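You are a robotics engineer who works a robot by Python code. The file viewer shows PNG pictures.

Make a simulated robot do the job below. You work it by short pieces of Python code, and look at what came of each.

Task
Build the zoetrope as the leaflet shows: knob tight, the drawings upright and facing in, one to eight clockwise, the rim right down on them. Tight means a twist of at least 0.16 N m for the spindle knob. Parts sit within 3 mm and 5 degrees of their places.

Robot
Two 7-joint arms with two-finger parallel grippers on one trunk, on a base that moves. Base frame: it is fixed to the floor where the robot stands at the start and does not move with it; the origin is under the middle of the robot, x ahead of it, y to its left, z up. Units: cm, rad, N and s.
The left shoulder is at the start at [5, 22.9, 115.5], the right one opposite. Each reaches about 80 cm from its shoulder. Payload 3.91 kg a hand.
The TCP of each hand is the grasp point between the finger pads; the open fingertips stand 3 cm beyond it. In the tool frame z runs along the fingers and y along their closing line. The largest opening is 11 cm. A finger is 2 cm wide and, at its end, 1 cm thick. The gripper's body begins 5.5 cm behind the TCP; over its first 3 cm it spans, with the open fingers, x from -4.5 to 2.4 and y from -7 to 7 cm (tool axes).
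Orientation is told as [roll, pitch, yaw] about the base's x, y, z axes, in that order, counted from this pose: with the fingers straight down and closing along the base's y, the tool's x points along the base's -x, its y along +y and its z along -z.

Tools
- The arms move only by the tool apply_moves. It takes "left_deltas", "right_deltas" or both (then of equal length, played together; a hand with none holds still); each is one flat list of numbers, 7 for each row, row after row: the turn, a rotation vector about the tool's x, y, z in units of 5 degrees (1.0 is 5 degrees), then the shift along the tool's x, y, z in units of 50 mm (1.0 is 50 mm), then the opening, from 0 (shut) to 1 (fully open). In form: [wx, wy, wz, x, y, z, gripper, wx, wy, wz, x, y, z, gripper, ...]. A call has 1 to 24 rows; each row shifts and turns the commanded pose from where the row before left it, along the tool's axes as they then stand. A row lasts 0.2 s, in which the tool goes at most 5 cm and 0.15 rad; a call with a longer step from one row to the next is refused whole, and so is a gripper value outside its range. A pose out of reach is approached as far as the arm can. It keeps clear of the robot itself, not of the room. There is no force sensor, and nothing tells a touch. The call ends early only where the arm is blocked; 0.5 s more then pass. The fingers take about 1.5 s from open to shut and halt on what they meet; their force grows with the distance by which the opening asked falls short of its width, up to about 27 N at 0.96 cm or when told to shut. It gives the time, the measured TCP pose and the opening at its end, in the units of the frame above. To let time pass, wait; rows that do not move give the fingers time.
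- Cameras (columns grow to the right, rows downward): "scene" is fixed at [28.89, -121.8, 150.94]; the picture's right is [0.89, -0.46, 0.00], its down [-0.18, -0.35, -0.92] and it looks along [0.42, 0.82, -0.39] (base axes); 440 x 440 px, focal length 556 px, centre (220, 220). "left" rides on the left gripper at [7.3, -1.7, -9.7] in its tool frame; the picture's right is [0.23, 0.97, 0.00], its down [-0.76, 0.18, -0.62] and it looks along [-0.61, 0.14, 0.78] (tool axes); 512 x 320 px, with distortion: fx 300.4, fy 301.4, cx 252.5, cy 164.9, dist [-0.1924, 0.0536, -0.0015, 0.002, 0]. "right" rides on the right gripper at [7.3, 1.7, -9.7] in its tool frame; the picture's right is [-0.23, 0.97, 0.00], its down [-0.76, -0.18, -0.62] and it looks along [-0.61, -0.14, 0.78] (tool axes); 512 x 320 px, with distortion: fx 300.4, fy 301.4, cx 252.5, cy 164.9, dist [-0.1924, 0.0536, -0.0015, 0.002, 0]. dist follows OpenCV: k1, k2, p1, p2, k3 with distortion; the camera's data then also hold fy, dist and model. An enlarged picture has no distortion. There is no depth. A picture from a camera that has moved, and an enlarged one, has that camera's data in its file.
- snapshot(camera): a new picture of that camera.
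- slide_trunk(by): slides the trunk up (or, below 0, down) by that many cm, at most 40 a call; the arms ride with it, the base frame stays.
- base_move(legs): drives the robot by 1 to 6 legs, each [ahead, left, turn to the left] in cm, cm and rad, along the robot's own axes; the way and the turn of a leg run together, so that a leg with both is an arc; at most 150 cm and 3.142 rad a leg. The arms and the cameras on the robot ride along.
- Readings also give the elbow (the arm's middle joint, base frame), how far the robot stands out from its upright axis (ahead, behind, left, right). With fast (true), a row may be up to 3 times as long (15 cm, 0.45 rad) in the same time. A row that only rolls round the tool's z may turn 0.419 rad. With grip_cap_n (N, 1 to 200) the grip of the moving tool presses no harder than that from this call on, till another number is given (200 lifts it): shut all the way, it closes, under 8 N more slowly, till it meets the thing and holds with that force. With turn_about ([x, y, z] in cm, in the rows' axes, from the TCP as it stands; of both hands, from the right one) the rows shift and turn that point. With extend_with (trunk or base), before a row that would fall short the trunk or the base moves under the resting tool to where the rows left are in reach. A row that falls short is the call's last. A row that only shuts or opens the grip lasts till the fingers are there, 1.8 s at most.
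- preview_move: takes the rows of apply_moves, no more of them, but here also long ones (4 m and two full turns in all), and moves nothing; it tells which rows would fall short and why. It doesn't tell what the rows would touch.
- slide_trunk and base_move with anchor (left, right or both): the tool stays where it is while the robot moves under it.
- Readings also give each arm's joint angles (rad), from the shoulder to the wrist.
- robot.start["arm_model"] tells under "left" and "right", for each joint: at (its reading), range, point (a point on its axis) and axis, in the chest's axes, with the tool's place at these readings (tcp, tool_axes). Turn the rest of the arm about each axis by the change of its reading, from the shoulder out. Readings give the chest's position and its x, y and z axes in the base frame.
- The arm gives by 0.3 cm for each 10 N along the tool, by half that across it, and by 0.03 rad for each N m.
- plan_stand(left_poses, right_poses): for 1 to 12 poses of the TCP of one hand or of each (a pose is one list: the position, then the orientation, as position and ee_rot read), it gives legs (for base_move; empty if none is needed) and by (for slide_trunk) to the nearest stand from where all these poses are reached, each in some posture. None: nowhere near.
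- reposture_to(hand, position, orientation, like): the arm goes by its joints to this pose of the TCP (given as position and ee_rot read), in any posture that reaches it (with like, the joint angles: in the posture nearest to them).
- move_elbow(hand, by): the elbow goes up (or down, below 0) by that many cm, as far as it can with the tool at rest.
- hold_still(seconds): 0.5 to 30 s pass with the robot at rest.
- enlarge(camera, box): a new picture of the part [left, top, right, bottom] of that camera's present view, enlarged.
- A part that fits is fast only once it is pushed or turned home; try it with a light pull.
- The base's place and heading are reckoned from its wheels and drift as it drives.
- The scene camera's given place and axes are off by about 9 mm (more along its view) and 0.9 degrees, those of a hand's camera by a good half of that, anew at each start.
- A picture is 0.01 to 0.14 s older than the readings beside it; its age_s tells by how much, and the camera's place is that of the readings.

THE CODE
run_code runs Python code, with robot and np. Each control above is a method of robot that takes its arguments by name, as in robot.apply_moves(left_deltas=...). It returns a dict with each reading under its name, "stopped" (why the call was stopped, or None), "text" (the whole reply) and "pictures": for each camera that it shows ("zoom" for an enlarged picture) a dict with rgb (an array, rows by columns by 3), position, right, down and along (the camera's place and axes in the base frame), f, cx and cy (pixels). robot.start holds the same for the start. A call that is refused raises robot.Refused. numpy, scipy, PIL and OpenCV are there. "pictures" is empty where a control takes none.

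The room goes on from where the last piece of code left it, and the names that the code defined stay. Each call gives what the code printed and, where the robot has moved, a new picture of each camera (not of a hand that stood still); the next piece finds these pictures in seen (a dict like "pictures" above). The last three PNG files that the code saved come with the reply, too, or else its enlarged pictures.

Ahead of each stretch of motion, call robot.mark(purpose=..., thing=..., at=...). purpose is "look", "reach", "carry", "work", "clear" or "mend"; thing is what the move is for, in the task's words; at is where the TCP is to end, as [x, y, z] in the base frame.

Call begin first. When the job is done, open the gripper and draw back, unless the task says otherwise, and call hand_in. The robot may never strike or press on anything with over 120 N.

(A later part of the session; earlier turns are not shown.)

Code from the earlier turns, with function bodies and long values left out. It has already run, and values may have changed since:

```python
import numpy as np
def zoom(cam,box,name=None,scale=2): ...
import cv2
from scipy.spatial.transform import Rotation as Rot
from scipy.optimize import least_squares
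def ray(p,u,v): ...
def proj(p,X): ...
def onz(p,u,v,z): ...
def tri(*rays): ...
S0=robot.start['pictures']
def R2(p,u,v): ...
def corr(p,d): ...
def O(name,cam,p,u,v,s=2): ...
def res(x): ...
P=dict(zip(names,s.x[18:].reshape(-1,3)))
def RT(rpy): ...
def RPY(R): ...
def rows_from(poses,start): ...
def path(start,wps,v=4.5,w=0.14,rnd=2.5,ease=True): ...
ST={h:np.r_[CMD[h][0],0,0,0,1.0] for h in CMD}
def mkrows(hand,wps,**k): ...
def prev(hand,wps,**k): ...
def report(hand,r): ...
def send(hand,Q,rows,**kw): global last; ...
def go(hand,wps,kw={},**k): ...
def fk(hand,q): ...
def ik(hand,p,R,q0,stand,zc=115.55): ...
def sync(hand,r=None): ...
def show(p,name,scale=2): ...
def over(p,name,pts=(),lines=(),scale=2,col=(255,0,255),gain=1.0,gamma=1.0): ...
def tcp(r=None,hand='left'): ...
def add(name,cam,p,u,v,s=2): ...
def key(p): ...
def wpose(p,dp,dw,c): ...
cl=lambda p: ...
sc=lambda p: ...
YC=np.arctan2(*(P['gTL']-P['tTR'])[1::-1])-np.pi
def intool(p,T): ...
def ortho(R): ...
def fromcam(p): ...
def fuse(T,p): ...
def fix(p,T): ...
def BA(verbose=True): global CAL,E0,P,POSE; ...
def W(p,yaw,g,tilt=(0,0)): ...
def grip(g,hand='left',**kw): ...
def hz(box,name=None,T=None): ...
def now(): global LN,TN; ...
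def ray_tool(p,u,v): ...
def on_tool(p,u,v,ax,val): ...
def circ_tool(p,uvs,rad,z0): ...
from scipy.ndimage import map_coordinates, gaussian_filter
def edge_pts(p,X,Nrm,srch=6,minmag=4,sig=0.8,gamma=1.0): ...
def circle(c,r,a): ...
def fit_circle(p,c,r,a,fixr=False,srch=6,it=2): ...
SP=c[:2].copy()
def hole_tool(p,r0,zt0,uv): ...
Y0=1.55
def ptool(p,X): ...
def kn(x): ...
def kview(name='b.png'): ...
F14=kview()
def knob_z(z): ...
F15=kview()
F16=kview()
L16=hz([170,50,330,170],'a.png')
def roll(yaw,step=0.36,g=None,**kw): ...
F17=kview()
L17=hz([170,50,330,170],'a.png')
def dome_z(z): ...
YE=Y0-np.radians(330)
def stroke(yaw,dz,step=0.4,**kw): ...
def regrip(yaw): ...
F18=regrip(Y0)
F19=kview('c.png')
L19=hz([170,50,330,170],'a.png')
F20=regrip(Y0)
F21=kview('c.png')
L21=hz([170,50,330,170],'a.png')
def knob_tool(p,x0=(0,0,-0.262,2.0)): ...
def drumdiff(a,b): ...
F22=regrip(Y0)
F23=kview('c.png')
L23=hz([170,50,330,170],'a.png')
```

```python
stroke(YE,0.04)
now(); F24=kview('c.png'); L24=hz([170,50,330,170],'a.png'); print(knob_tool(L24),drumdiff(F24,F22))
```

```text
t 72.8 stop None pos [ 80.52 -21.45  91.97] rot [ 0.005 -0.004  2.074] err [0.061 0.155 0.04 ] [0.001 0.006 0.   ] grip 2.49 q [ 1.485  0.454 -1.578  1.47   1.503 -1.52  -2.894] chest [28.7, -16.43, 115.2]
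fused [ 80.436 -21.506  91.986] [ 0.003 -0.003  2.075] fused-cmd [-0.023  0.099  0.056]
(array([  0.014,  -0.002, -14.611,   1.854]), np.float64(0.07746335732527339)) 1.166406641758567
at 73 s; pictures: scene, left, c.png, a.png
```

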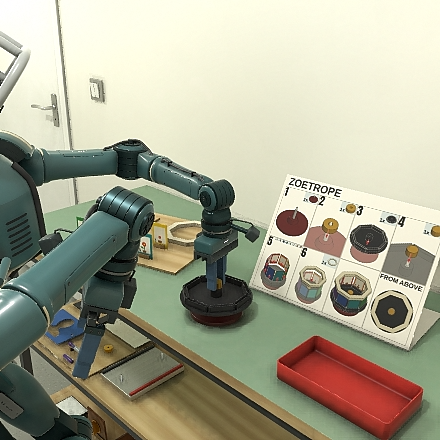

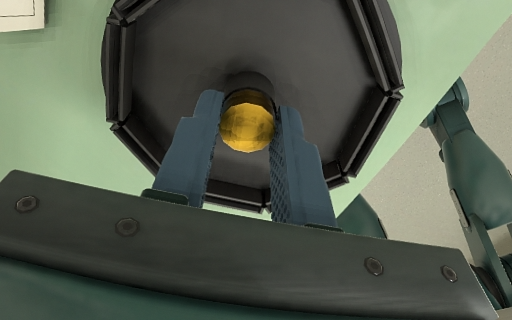

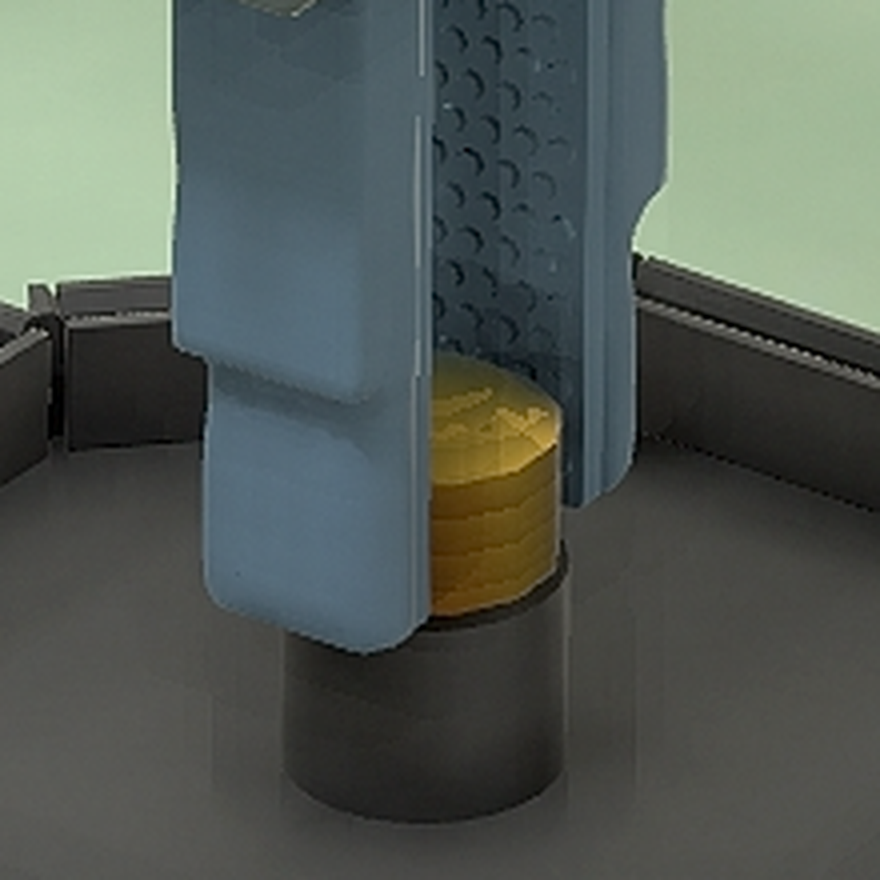

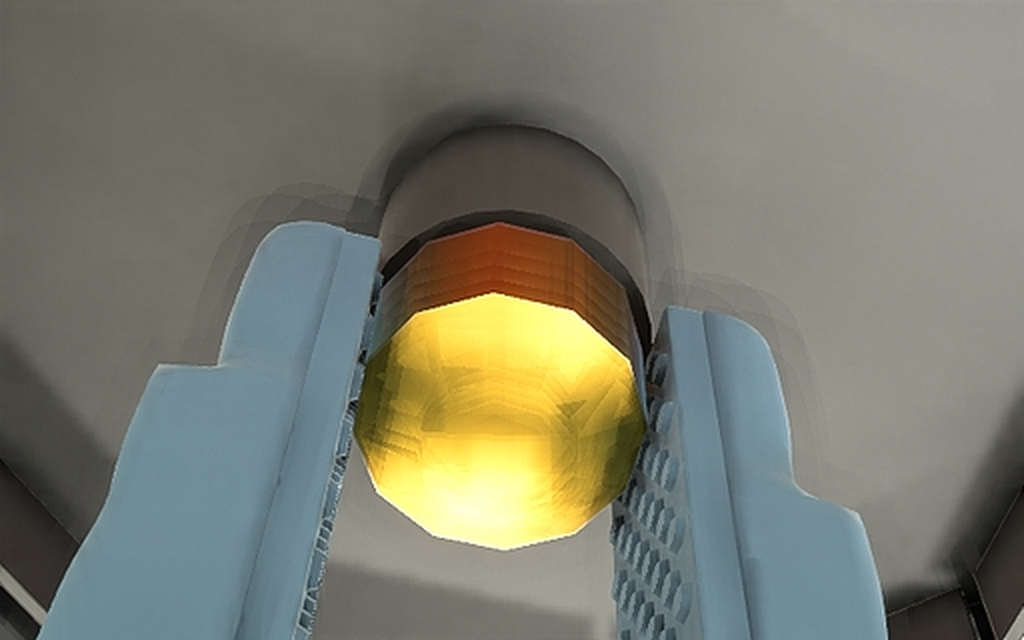

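```python
F25=regrip(Y0); print('dome',dome_z(F25))
def kcheck(ref):
    now(); F=kview('c.png'); L=hz([170,50,330,170],'a.png'); k=knob_tool(L)[0]; dd=drumdiff(F,ref)
    print('knob',k,'drum',round(dd,2),'dome',round(dome_z(F),3)); return F,L,k,dd
for a in (110,110,110):
    stroke(ST['left'][5]-np.radians(a),0.04)
    F26,L26,k,dd=kcheck(F25)
    if abs(k[2]+15)>1.2 or dd>2.2: break
```

```text
t 73.5 stop None pos [ 80.57 -21.43  92.06] rot [ 0.003 -0.003  2.075] err [0.111 0.175 0.13 ] [0.001 0.004 0.001] grip 3.78 q [ 1.487  0.454 -1.578  1.468  1.503 -1.52  -2.899] chest [28.69, -16.42, 115.2]
t 77.0 stop None pos [ 80.58 -21.4   92.01] rot [0.001 0.    1.552] err [0.121 0.205 0.08 ] [0.    0.001 0.002] grip 3.78 q [ 1.377  0.447 -1.408  1.471  1.391 -1.632  2.852] chest [28.69, -16.57, 114.83]
t 78.2 stop None pos [ 80.52 -21.39  91.93] rot [0.001 0.    1.554] err [0.061 0.215 0.   ] [0.    0.001 0.004] grip 2.51 q [ 1.377  0.447 -1.408  1.471  1.389 -1.632  2.854] chest [28.69, -16.57, 114.83]
dome 90.955734940583
t 79.8 stop None pos [ 80.42 -21.58  91.92] rot [-0.003  0.001 -0.368] err [-0.039  0.025  0.03 ] [-0.002  0.002  0.002] grip 2.5 q [ 1.435  0.454 -1.499  1.468  1.452 -1.569  0.939] chest [28.57, -16.46, 114.93]
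fused [ 80.432 -21.56   91.9  ] [-0.002  0.002 -0.367] fused-cmd [-0.027  0.044  0.01 ]
knob [ -0.024  -0.007 -20.402   1.824] drum 1.54 dome 90.757
at 80 s; pictures: scene, left, b.png, c.png, a.png
```

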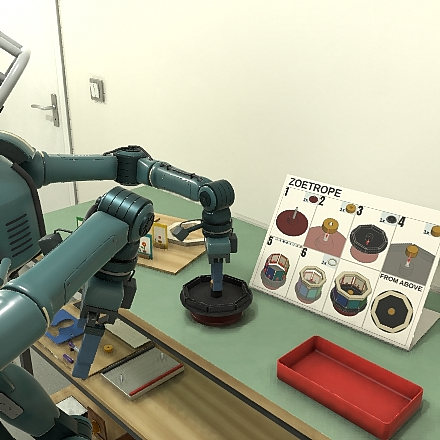

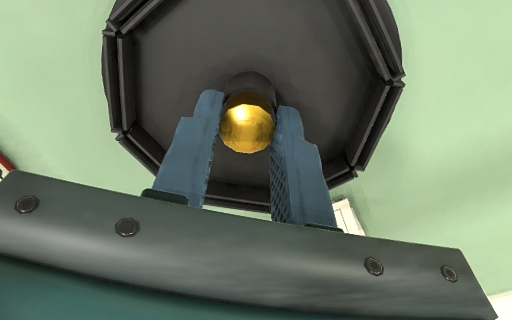

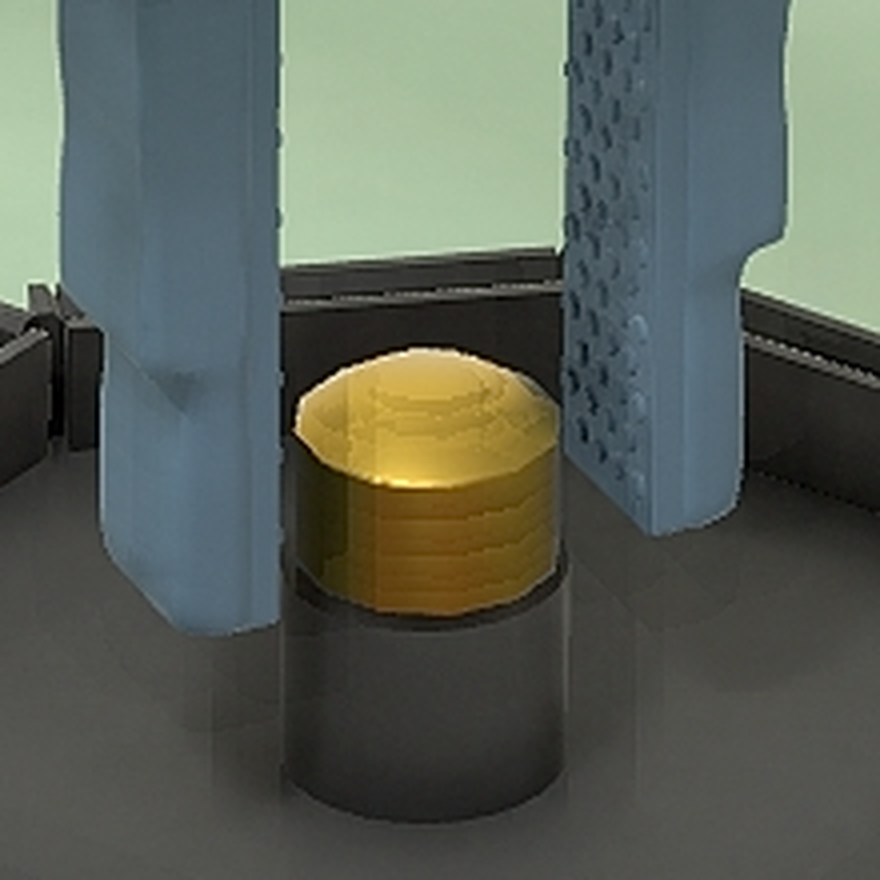

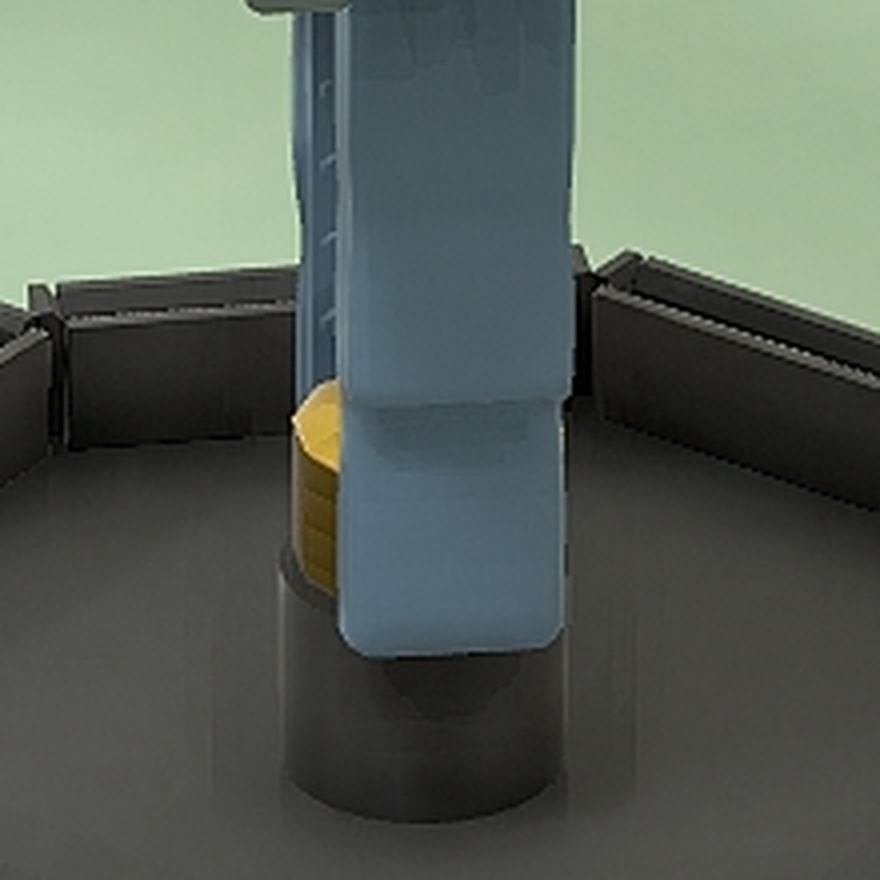

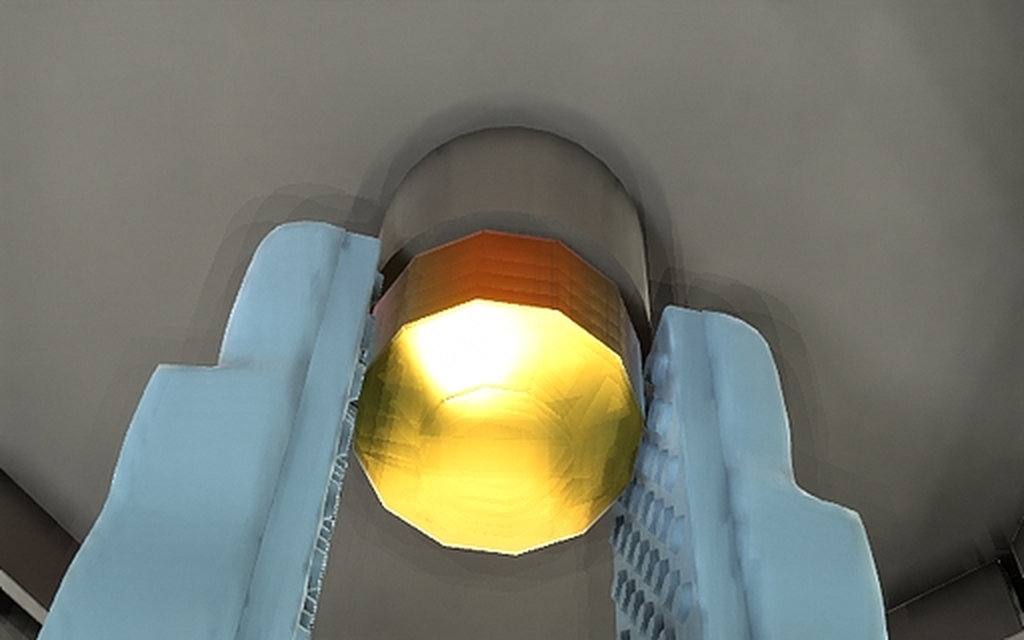

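```python
La=hz([90,0,410,200]); k0=k.copy(); y0=ST['left'][5]
grip(0,grip_cap_n=27)
stroke(y0-0.42,0.06,step=0.14)
F27,L27,k,dd=kcheck(F26); Lb=hz([90,0,410,200]); print('hand turned',np.degrees(0.42),'lag change',k[2]-k0[2])
```

```text
t 80.3 stop None pos [ 80.42 -21.58  91.92] rot [-0.003  0.003 -0.368] err [-0.039  0.025  0.03 ] [-0.002  0.004  0.002] grip 2.4 q [ 1.435  0.452 -1.499  1.468  1.452 -1.569  0.937] chest [28.58, -16.45, 114.94]
t 81.4 stop None pos [ 80.42 -21.59  91.91] rot [ 0.     0.006 -0.773] err [-0.039  0.015  0.08 ] [0.004 0.004 0.017] grip 2.45 q [ 1.435  0.45  -1.501  1.464  1.45  -1.571  0.531] chest [28.56, -16.44, 114.94]
fused [ 80.368 -21.648  91.929] [-0.     0.005 -0.774] fused-cmd [-0.092 -0.043  0.099]
knob [  0.139  -0.03  -27.      1.545] drum 0.57 dome 90.384
hand turned 24.064227395494576 lag change -6.597670892303405
at 81 s; pictures: scene, left, c.png, a.png
```

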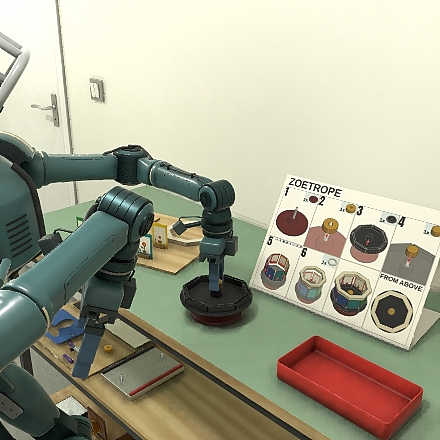

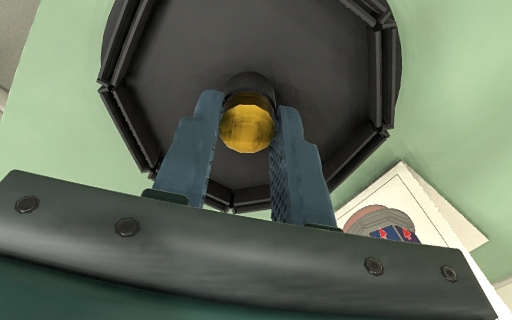

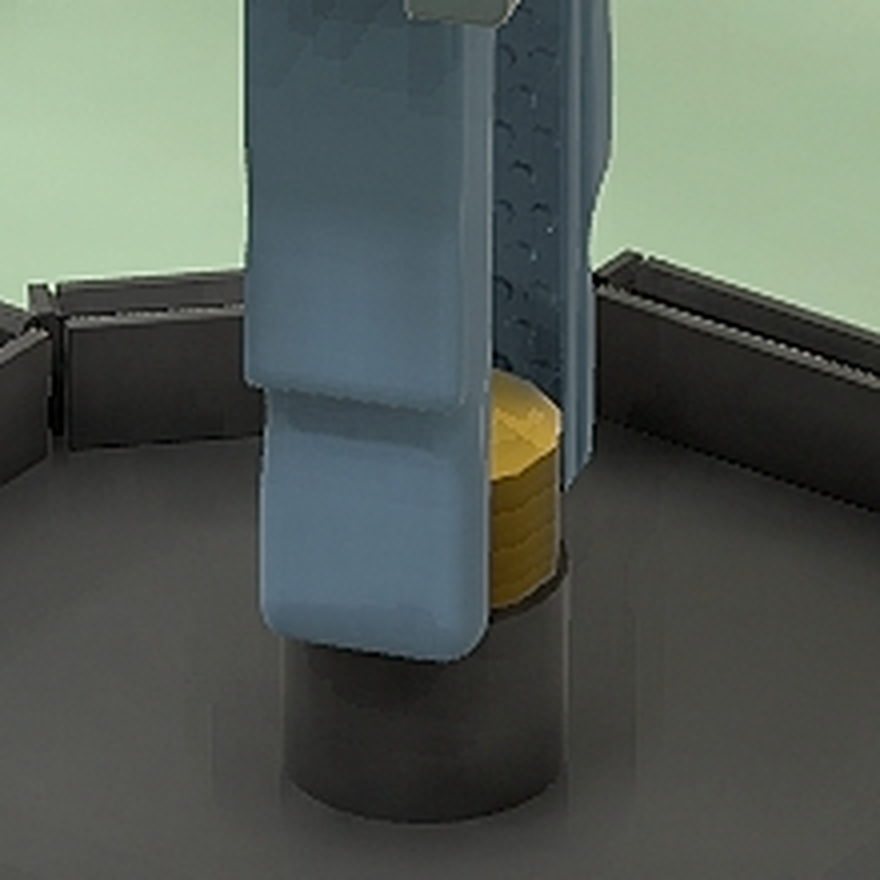

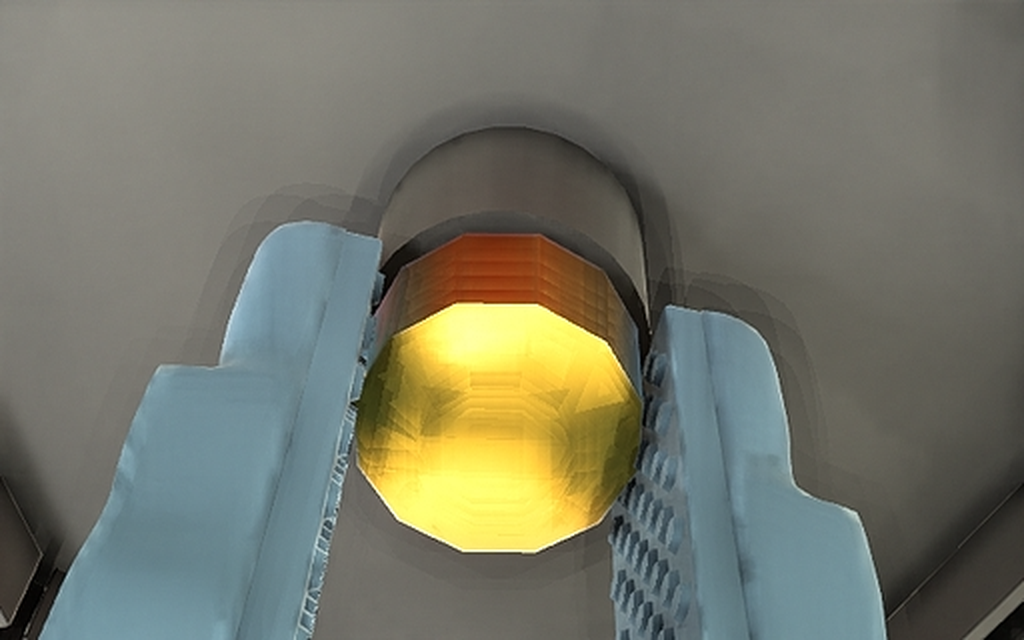

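```python
robot.mark(purpose='clear',thing='spindle knob',at=[80.45,-21.6,98])
grip(0.36); now(); Lc=hz([90,0,410,200]); L28=hz([170,50,330,170]); print(knob_tool(L28,(0,0,np.radians(-27),1.8)))
def cardmid(a,b): m=(P[a]+P[b])/2; return m+0.15*np.array([np.cos(YC+np.pi/2),np.sin(YC+np.pi/2),0])
c1=cardmid('rTL','rTR'); print(c1)
OFF=np.array([-0.05,0.03,0.0])
c=ST['left'].copy()
wp=[(c[:3]+[0,0,6.5],[0,0,c[5]],0.36),W([77,3,100],-0.88,0.3),W([73.6,26,99.5],YC,0.26),W([c1[0],c1[1],96],YC,0.26)]
prev('left',wp)
robot.mark(purpose='reach',thing='card 1 (red)',at=[c1[0],c1[1],90.8])
go('left',wp); now(); T29=TN; L29=LN
L29a=hz([150,0,350,150],'a.png'); F29=zoom('scene',[175,250,259,334]); over(F29,'b.png',gamma=.7); over(Lc,'c.png',gamma=.8)
```

```text
t 81.9 stop None pos [ 80.5  -21.49  91.84] rot [ 0.     0.004 -0.787] err [0.041 0.115 0.01 ] [0.003 0.003 0.003] grip 3.99 q [ 1.433  0.452 -1.501  1.466  1.45  -1.571  0.52 ] chest [28.58, -16.43, 114.94]
fused [ 80.502 -21.548  91.871] [-0.     0.004 -0.786] fused-cmd [0.043 0.056 0.041]
(array([ -0.074,  -0.134, -29.009,   1.688]), np.float64(0.06533922507241575))
[73.354 27.78  90.243]
15 rows: every row is in reach
t 85.5 stop None pos [73.46 27.76 96.1 ] rot [-0.003  0.    -0.967] err [0.056 0.01  0.1  ] [-0.002  0.002  0.006] grip 2.85 q [ 1.457  1.798 -1.478  1.799  1.593 -1.55  -0.668] chest [28.59, -16.43, 114.98]
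fused [73.392 27.742 96.111] [-0.003  0.    -0.967] fused-cmd [-0.012 -0.008  0.111]
at 86 s; pictures: scene, left, a.png, b.png, c.png
```

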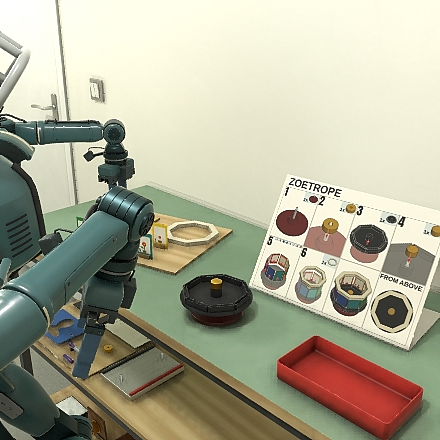

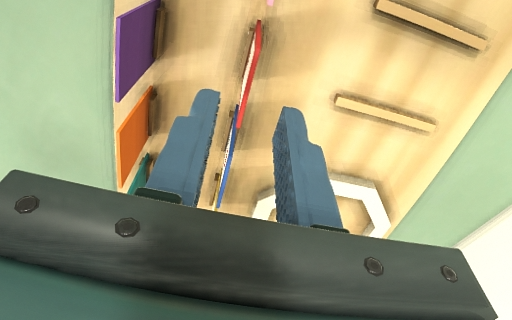

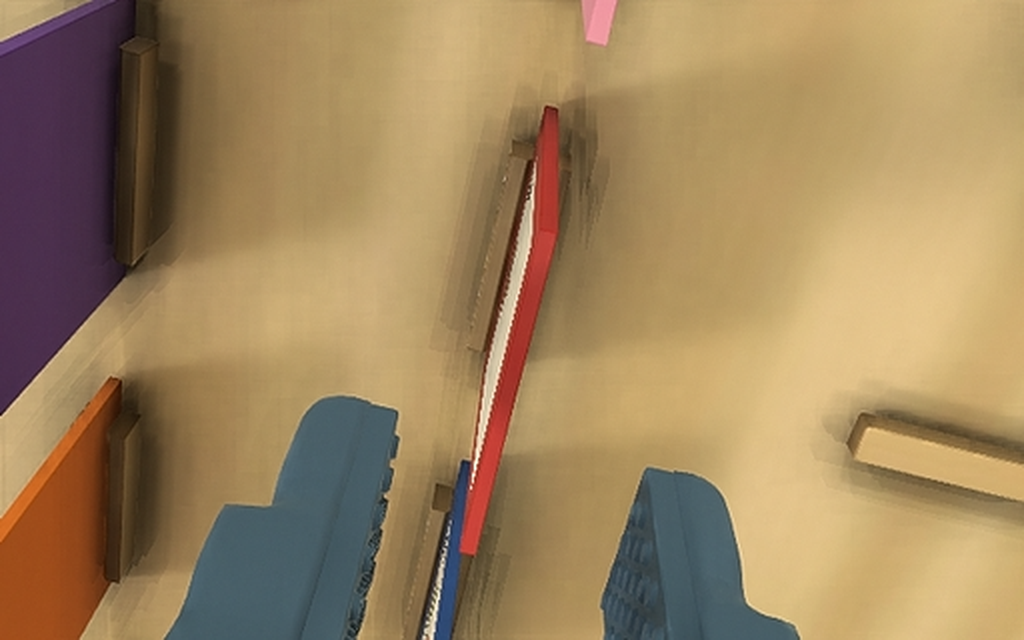

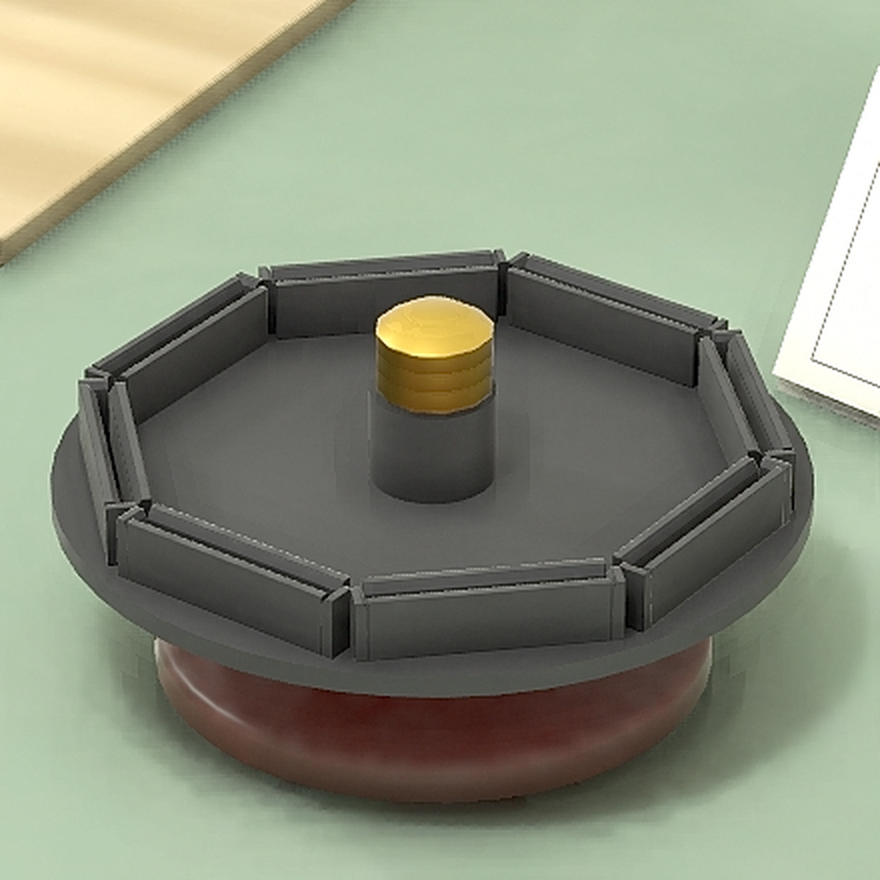

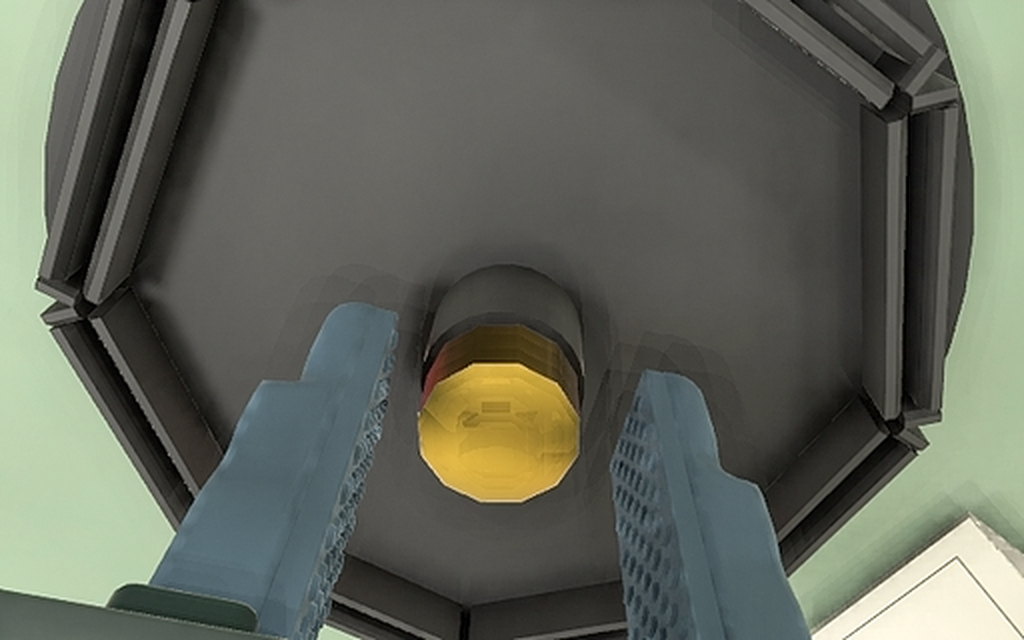

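```python
CW,CH,CT=5.0,7.5,0.3
def seg_pts(segs,n):
    X=[];X2=[];I=[]
    for i,(A,B) in enumerate(segs):
        m=n[i] if hasattr(n,'__len__') else n
        t=((np.arange(m)+.5)/m*.8+.1)[:,None]; X.append(A+t*(B-A)); X2.append(A+(t+.01)*(B-A)); I+= [i]*m
    return np.concatenate(X),np.concatenate(X2),np.array(I)
def grads(p,gamma=1.0,sig=0.9):
    im=255*(p['rgb']/255.)**gamma
    return [np.stack([gaussian_filter(im[...,c],sig,order=o) for c in range(3)],2) for o in ((0,1),(1,0))]
def score(G,uv,n,cap):
    H,Wd=G[0].shape[:2]; u=np.round(uv[...,0]-.5).astype(int); v=np.round(uv[...,1]-.5).astype(int); ins=(u>=0)&(u<Wd)&(v>=0)&(v<H); u=u.clip(0,Wd-1); v=v.clip(0,H-1)
    g=G[0][v,u]*n[:,0:1]+G[1][v,u]*n[:,1:2]; return (np.minimum(np.linalg.norm(g,axis=-1),cap)*ins).sum(-1)
def track(q,model,x0,sig,n=8,coarse=12,gamma=1.0,cap=12,mask=None,srch=2.5,minmag=3):
    """q corrected picture; model(x)->segments; sig prior widths"""
    x0=np.array(x0,float); x=x0.copy(); sig=np.array(sig,float); sh=np.zeros(2)
    for it in range(3):
        X,X2,I=seg_pts(model(x),n); uv=proj(q,X); t=proj(q,X2)-uv; t/=np.linalg.norm(t,axis=1)[:,None]; nn=np.stack([-t[:,1],t[:,0]],1)
        good=np.ones(len(X),bool) if mask is None else mask(X,uv)
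        q2=dict(q)
        if it==0 and coarse:
            g=np.arange(-coarse,coarse+1); S=np.stack(np.meshgrid(g,g),-1).reshape(-1,2)
            sc_=score(grads(q,gamma),uv[good][None]+S[:,None],nn[good],cap); sh=S[sc_.argmax()]; q2['cx']=q['cx']+sh[0]; q2['cy']=q['cy']+sh[1]
        m,ok,nr=edge_pts(q2,X,X2,srch=srch+(1 if it==0 else 0),minmag=minmag,gamma=gamma); ok&=good
        def f(x): return np.r_[((proj(q,seg_pts(model(x),n)[0])-m)*nr).sum(1)[ok]/.5,(x-x0)/sig]
        s=least_squares(f,x,loss='soft_l1' if it==0 else 'cauchy',f_scale=1.5,x_scale=sig); x=s.x
    e=s.fun[:ok.sum()]*.5
    return x,dict(shift=sh.tolist(),used=int(ok.sum()),of=int(good.sum()),inl=int((np.abs(e)<1).sum()),med=round(float(np.median(np.abs(e))),2))
def card_frame(x):
    # x: top centre, hand yaw, lean, in-plane turn; axes like the tool's
    return np.array(x[:3]),RT([0,0,x[3]])@Rot.from_rotvec([x[4],x[5],0]).as_matrix()
def card_segs(F,allseg=False):
    o,R=F; C=lambda a,b,c:o+R@np.array([a*CW/2,b*CT/2,c*CH])
    s=[(C(1,-1,0),C(-1,-1,0)),(C(1,1,0),C(-1,1,0)),(C(1,-1,0),C(1,-1,1)),(C(1,1,0),C(1,1,1)),(C(1,-1,0),C(1,1,0)),(C(-1,-1,0),C(-1,1,0)),(C(1,-1,1),C(1,1,1))]
    if allseg: s+=[(C(1,-1,1),C(-1,-1,1)),(C(-1,-1,0),C(-1,-1,1))]
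    return s
def fit_card(p,c,name='a.png'):
    q=cl(p); x,info=track(q,lambda x:card_segs(card_frame(x)),[c[0],c[1],90.24,YC,0,0],[.5,.5,.07,.03,.03,.003],n=[8,8,6,6,3,3,3],coarse=14)
    over(q,name,lines=[np.array(s) for s in card_segs(card_frame(x))],col=(0,255,255)); print('card',x,info); return x
xc=fit_card(L29a,c1)
DG=dict(a1=6.50,a2=6.68,a5=7.31,a6=7.49,hl=2.55,h=1.38)
def drum_segs(x,g=None,which=('a1','a2','a5','a6'),ks=range(8)):
    g=g or DG; s=[]; c=np.array(x[:3]); Rt=Rot.from_rotvec([x[4],x[5],0]).as_matrix() if len(x)>4 else np.eye(3)
    for k in ks:
        a=x[3]+k*np.pi/4; e=Rt@np.array([np.cos(a),np.sin(a),0]); t=Rt@np.array([-np.sin(a),np.cos(a),0])
        for w in which: s.append((c+e*g[w]-t*g['hl'],c+e*g[w]+t*g['hl']))
    return s
def darkmask(p,r=5):
    a=gaussian_filter(p['rgb'].astype(float),(1,1,0)); sat=(a.max(2)-a.min(2))/(a.max(2)+25); bad=(sat>0.2)&~((a[...,1]>a[...,0])&(a[...,1]>a[...,2])&(sat<0.3)&(a.min(2)>90))
    bad=cv2.dilate(bad.astype(np.uint8),np.ones((r,r),np.uint8))>0; H,Wd=bad.shape
    def m(X,uv):
        u=uv[:,0].astype(int);v=uv[:,1].astype(int); ins=(u>3)&(u<Wd-3)&(v>3)&(v<H-3); return ins&~bad[v.clip(0,H-1),u.clip(0,Wd-1)]
    return m
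for nm,q in (('b.png',cl(Lc)),('c.png',sc(F29))):
    def mod(x): return drum_segs(x[:4],dict(DG,a1=x[4],a2=x[5],a5=x[6],a6=x[7]))
    x,info=track(q,mod,[SP[0],SP[1],88.02,np.radians(-18.1),6.5,6.68,7.31,7.49],[.3,.3,.05,.03,.1,.1,.1,.1],gamma=.6,mask=darkmask(q),coarse=6,srch=2)
    print(x,np.degrees(x[3]),info); over(q,nm,lines=[np.array(s) for s in mod(x)],gamma=.6)
```

```text
card [73.28  27.61  90.095 -0.981 -0.001  0.002] {'shift': [-5, 1], 'used': 36, 'of': 37, 'inl': 31, 'med': 0.11}
[ 80.445 -21.67   88.006  -0.31    6.486   6.656   7.279   7.446] -17.764467787192388 {'shift': [-2, -1], 'used': 130, 'of': 149, 'inl': 129, 'med': 0.2}
[ 80.416 -21.608  88.017  -0.309   6.491   6.688   7.31    7.475] -17.694787525070737 {'shift': [-1, 1], 'used': 226, 'of': 256, 'inl': 212, 'med': 0.23}
at 86 s; pictures: a.png, b.png, c.png
```

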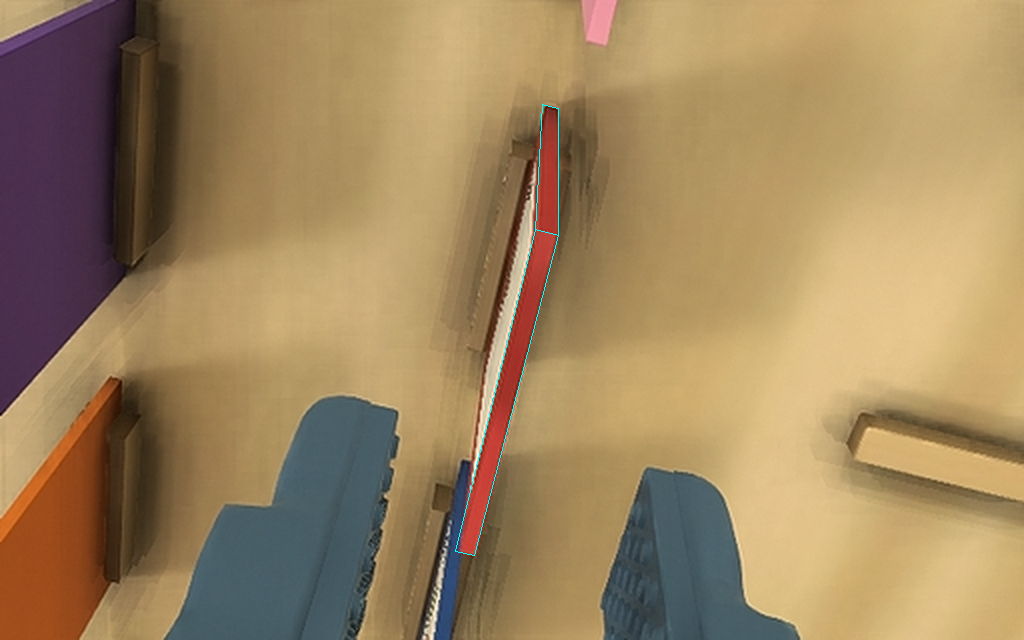

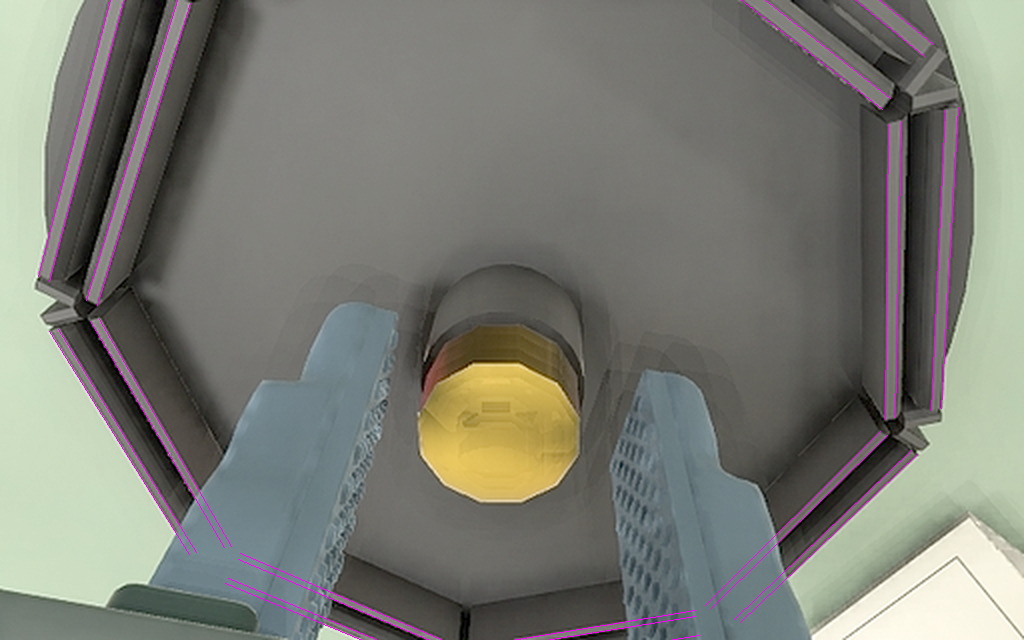

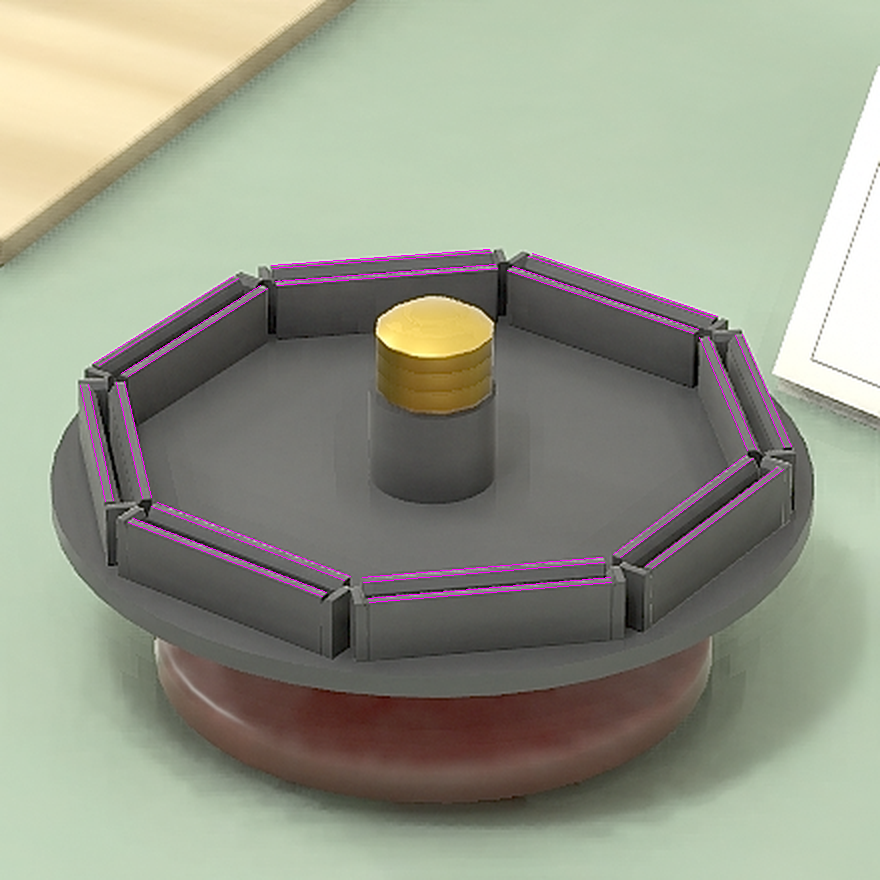

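```python
CT=0.26; DG.update(a1=6.49,a2=6.67,a5=7.29,a6=7.46); RS=6.98
DR=np.array([80.43,-21.62,88.01,np.radians(-17.72)])
def take(xc):
    global OFF
    OFF=TN[0]-ST['left'][:3]; yw=float(np.clip(xc[3],YC-.03,YC+.03))
    go('left',[W([xc[0],xc[1],94],yw,0.2),W([xc[0],xc[1],90.8],yw,0.16)],v=2.5,rnd=0.8)
    grip(0,grip_cap_n=20)
take(xc); now(); T30=TN; L30=LN; L30a=hz([130,20,370,200],'a.png')
```

```text
t 87.0 stop None pos [73.14 27.73 90.62] rot [-0.004  0.003 -0.98 ] err [-0.152  0.113 -0.069] [0.    0.005 0.001] grip 1.79 q [ 1.374  1.782 -1.585  1.794  1.567 -1.365 -0.675] chest [28.59, -16.42, 114.98]
t 87.8 stop None pos [73.17 27.76 90.62] rot [-0.002  0.003 -0.98 ] err [-0.122  0.143 -0.069] [0.001 0.003 0.001] grip 0.18 q [ 1.374  1.782 -1.585  1.794  1.566 -1.363 -0.674] chest [28.6, -16.42, 114.98]
fused [73.205 27.685 90.635] [-0.003  0.002 -0.979] fused-cmd [-0.086  0.067 -0.054]
at 88 s; pictures: scene, left, a.png
```

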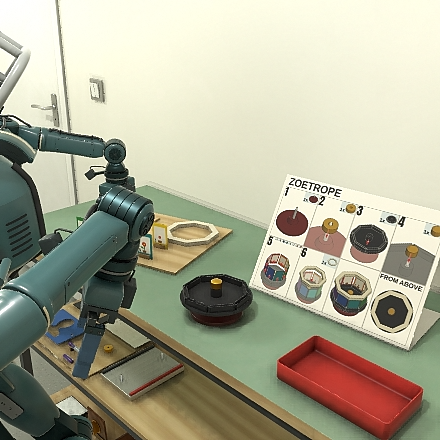

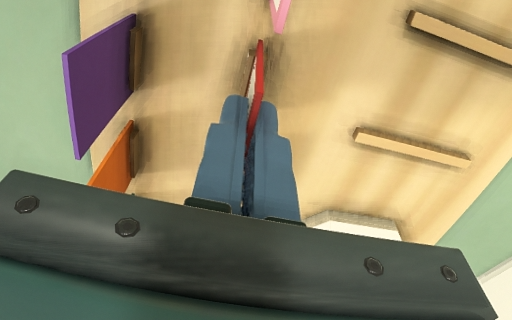

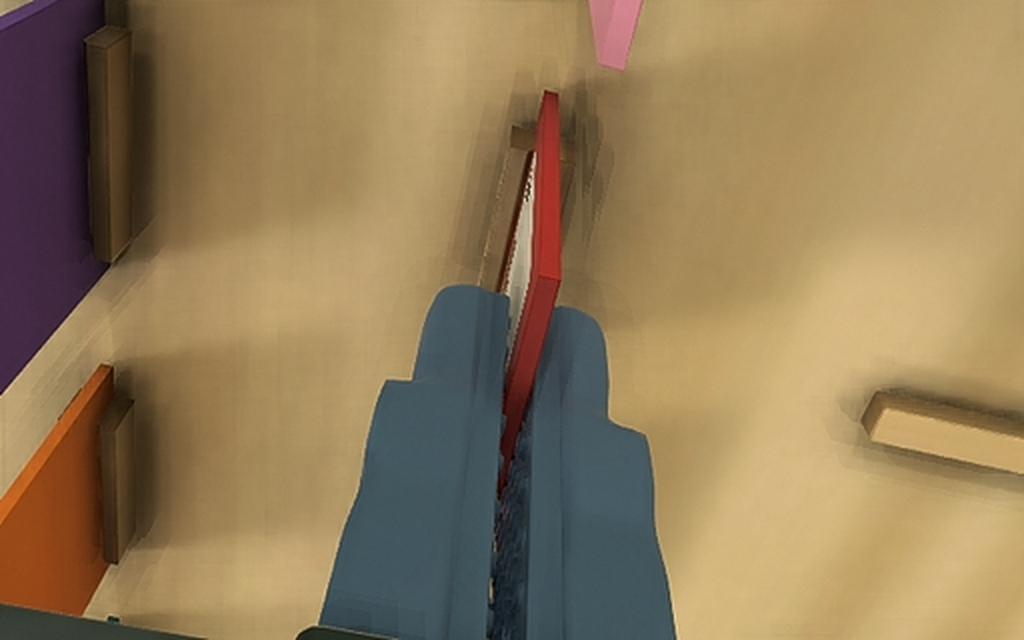

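```python
def held_frame(T,x): return T[0]+T[1]@np.array([x[0],x[1],x[2]]), T[1]@Rot.from_rotvec([x[3],x[4],x[5]]).as_matrix()
def held_segs(T,x):
    o,R=held_frame(T,x); C=lambda a,b,c:o+R@np.array([a*CW/2,b*CT/2,c*CH])
    return [(C(1,-1,0),C(.45,-1,0)),(C(1,1,0),C(.45,1,0)),(C(1,-1,0),C(1,-1,1)),(C(1,1,0),C(1,1,1)),(C(1,-1,0),C(1,1,0)),(C(1,-1,1),C(1,1,1))]
def fit_held(p,x0,sig=(.3,.1,.12,.02,.003,.01),coarse=6):
    q=cl(p); x,info=track(q,lambda x:held_segs(p['T'],x),x0,sig,n=[5,5,8,8,4,4],coarse=coarse)
    print('held',x,info,'bottom centre in tool',p['T'][1].T@(held_frame(p['T'],x)[0]+held_frame(p['T'],x)[1][:,2]*CH-p['T'][0])); return x
H=fit_held(L30a,[0,0,T30[0][2]-90.2,0,0,0])
over(cl(L30a),'c.png',lines=[np.array(s) for s in held_segs(T30,H)],col=(0,255,255))
def slot(i):   # card i (1..8), clockwise from above
    a=DR[3]-(i-1)*np.pi/4
    if a<np.radians(-172): a+=2*np.pi
    return DR[:2]+RS*np.array([np.cos(a),np.sin(a)]),a-np.pi/2,a
def carry(i,H,ztop,extra=None,dry=False):
    global OFF
    c=ST['left'].copy(); sp,yw,a=slot(i); OFF=np.array([0.02,0.02,0.08])
    t=sp-(RT([0,0,yw])@[H[0],0,0])[:2]; zh=DR[2]+1.1+CH+H[2]
    wp=[(np.r_[c[:2],100.2],[0,0,c[5]],0)]
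    m=c[:2]+(t-c[:2])*0.45; wp.append(W([*m,ztop],c[5]+(yw-c[5])*0.47,0))
    wp+=[W([*t,ztop],yw,0),W([*t,zh],yw,0)]
    r=prev('left',wp,rnd=2.0)
    if dry or 'every row' not in r['text']: return False
    robot.mark(purpose='carry',thing='card %d'%i,at=[float(t[0]),float(t[1]),float(zh-2.5)])
    go('left',wp,rnd=2.0); return True
print('leaflet corner',onz(sc(S0['scene']),249,286,82.3),onz(sc(S0['scene']),409,350,82.3))
carry(1,H,100.5)
now(); L31=LN; L31a=hz([150,0,390,150]); F31=zoom('scene',[175,235,265,325])
over(cl(L31a),'a.png',lines=[np.array(s) for s in drum_segs(DR)],gamma=.6); over(sc(F31),'b.png',gamma=.7)
```

```text
held [-0.037 -0.018  0.478 -0.006 -0.003  0.003] {'shift': [-1, 1], 'used': 24, 'of': 34, 'inl': 22, 'med': 0.11} bottom centre in tool [-0.062  0.028  7.977]
leaflet corner [ 93.274 -14.634  82.3  ] [109.437 -53.32   82.3  ]
16 rows: every row is in reach
t 91.4 stop None pos [ 87.14 -23.8   97.19] rot [-0.002  0.001 -1.877] err [ 0.07  -0.071  0.182] [0.002 0.002 0.003] grip 0.18 q [ 1.527  0.281 -1.449  1.065  1.482 -1.648 -0.805] chest [28.62, -16.55, 115.1]
fused [ 87.055 -23.847  97.231] [-0.003  0.001 -1.878] fused-cmd [-0.015 -0.118  0.223]
at 91 s; pictures: scene, left, c.png, a.png, b.png
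```

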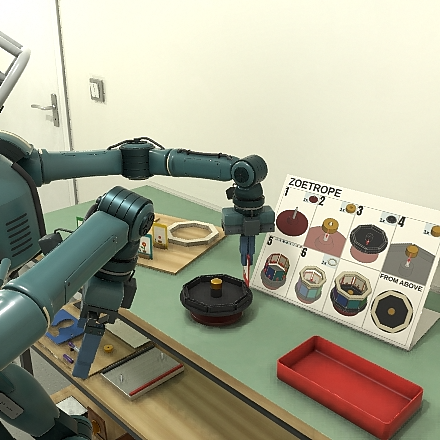

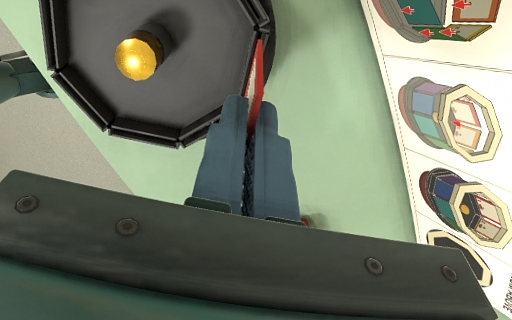

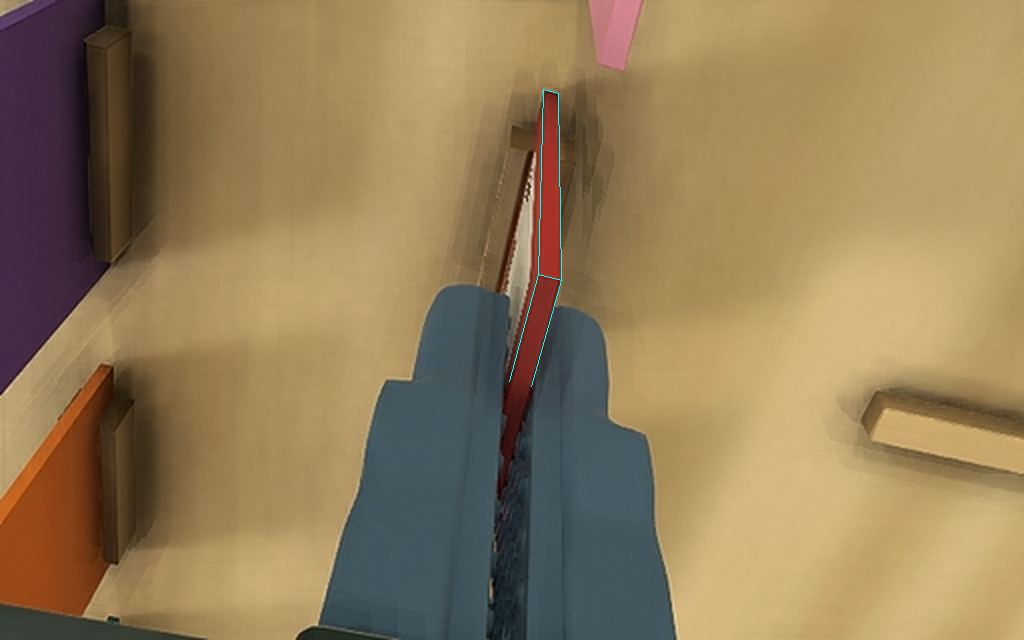

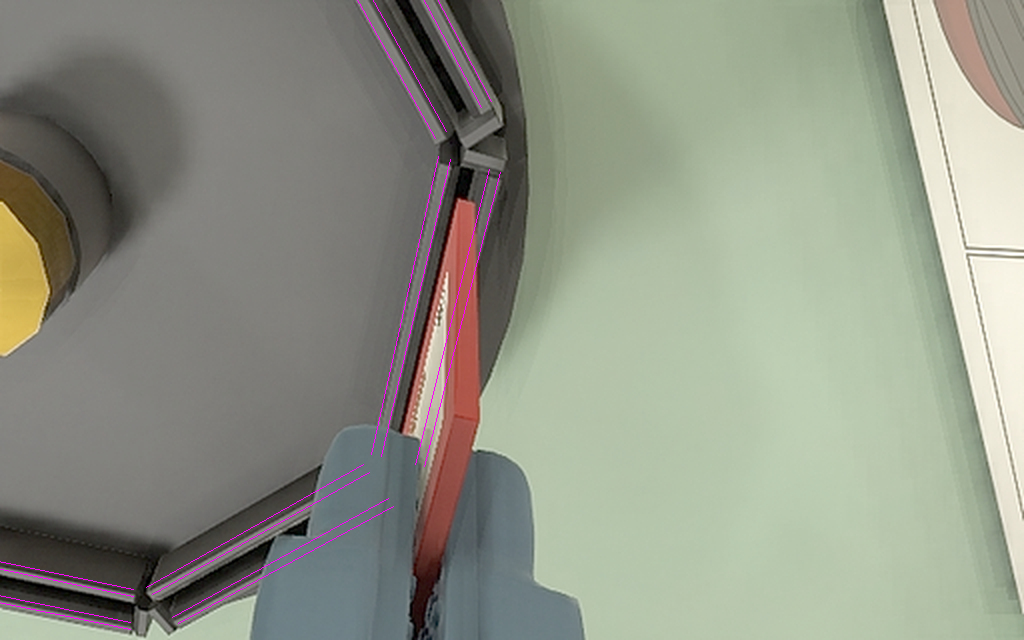

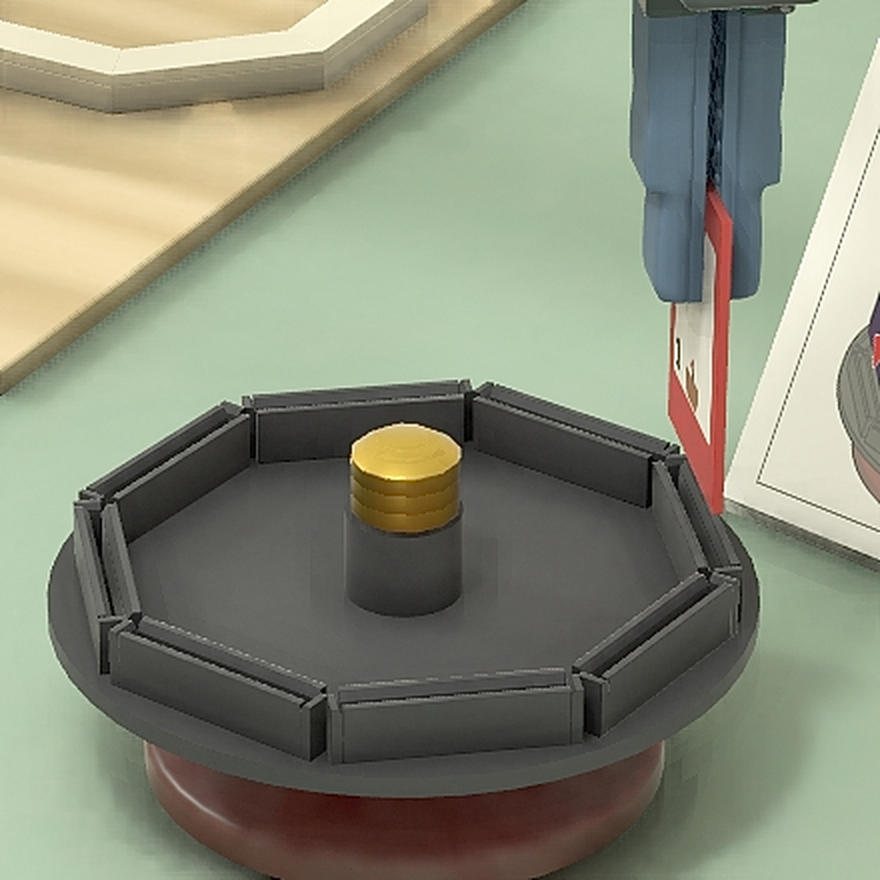

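```python
def fit_drum(q,x0,sig=(.2,.2,.08,.02),coarse=6,tilt=False):
    if tilt: x0=np.r_[x0[:4],0,0]; sig=list(sig)+[.02,.02]
    x,info=track(q,drum_segs,x0,sig,gamma=.6,mask=darkmask(q),coarse=coarse,srch=2,n=10); return x,info
def align(i,H,scene=True):
    Lw=hz([30,0,330,187]); Lh=hz([130,20,370,200]); T=Lw['T']
    H2=fit_held(Lh,H,sig=(.1,.1,.03,.02,.01,.01))
    xd,info=fit_drum(cl(Lw),DR); print('drum by hand',xd,np.degrees(xd[3]).round(2),info)
    a=xd[3]-(i-1)*np.pi/4; e=np.array([np.cos(a),np.sin(a),0]); t=np.array([-np.sin(a),np.cos(a),0])
    o,R=held_frame(T,H2); b=o+R[:,2]*CH; d=xd[:3]+RS*e-b; dyaw=np.arctan2(np.cross(R[:,1],e)[2],R[:,1]@e)
    print('to slot: radial %.3f tang %.3f dz %.3f dyaw %.4f'%(d@e,d@t,d[2],dyaw),'card axis',R[:,2])
    Lz=hz([170,0,330,110]); foot=[b+d+R@[sx*CW/2,sy*CT/2,0] for sx,sy in ((1,1),(1,-1),(-1,-1),(-1,1),(1,1))]
    over(cl(Lw),'a.png',lines=[np.array(s) for s in drum_segs(xd,which=('a1','a6'))+held_segs(T,H2)],gamma=.6)
    F=zoom('scene',[175,235,265,325]); xs,info=fit_drum(sc(F),DR); print('drum by scene',xs,np.degrees(xs[3]).round(2),info)
    sg=card_segs((o,R),True); over(sc(F),'b.png',lines=[np.array(s) for s in sg],gamma=.7,col=(0,255,255))
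    return d,dyaw,H2
d,dyaw,H=align(1,H)
```

```text
held [-0.033 -0.004  0.478 -0.001 -0.004  0.   ] {'shift': [0, 0], 'used': 31, 'of': 34, 'inl': 28, 'med': 0.11} bottom centre in tool [-0.064  0.002  7.978]
drum by hand [ 80.438 -21.721  88.047  -0.31 ] -17.73 {'shift': [1, 3], 'used': 175, 'of': 188, 'inl': 173, 'med': 0.17}
to slot: radial 0.048 tang 0.067 dz -1.205 dyaw -0.0025 card axis [-0.003 -0.003 -1.   ]
drum by scene [ 80.348 -21.73   88.092  -0.309] -17.68 {'shift': [0, 0], 'used': 232, 'of': 308, 'inl': 222, 'med': 0.18}
at 91 s; pictures: a.png, b.png
```

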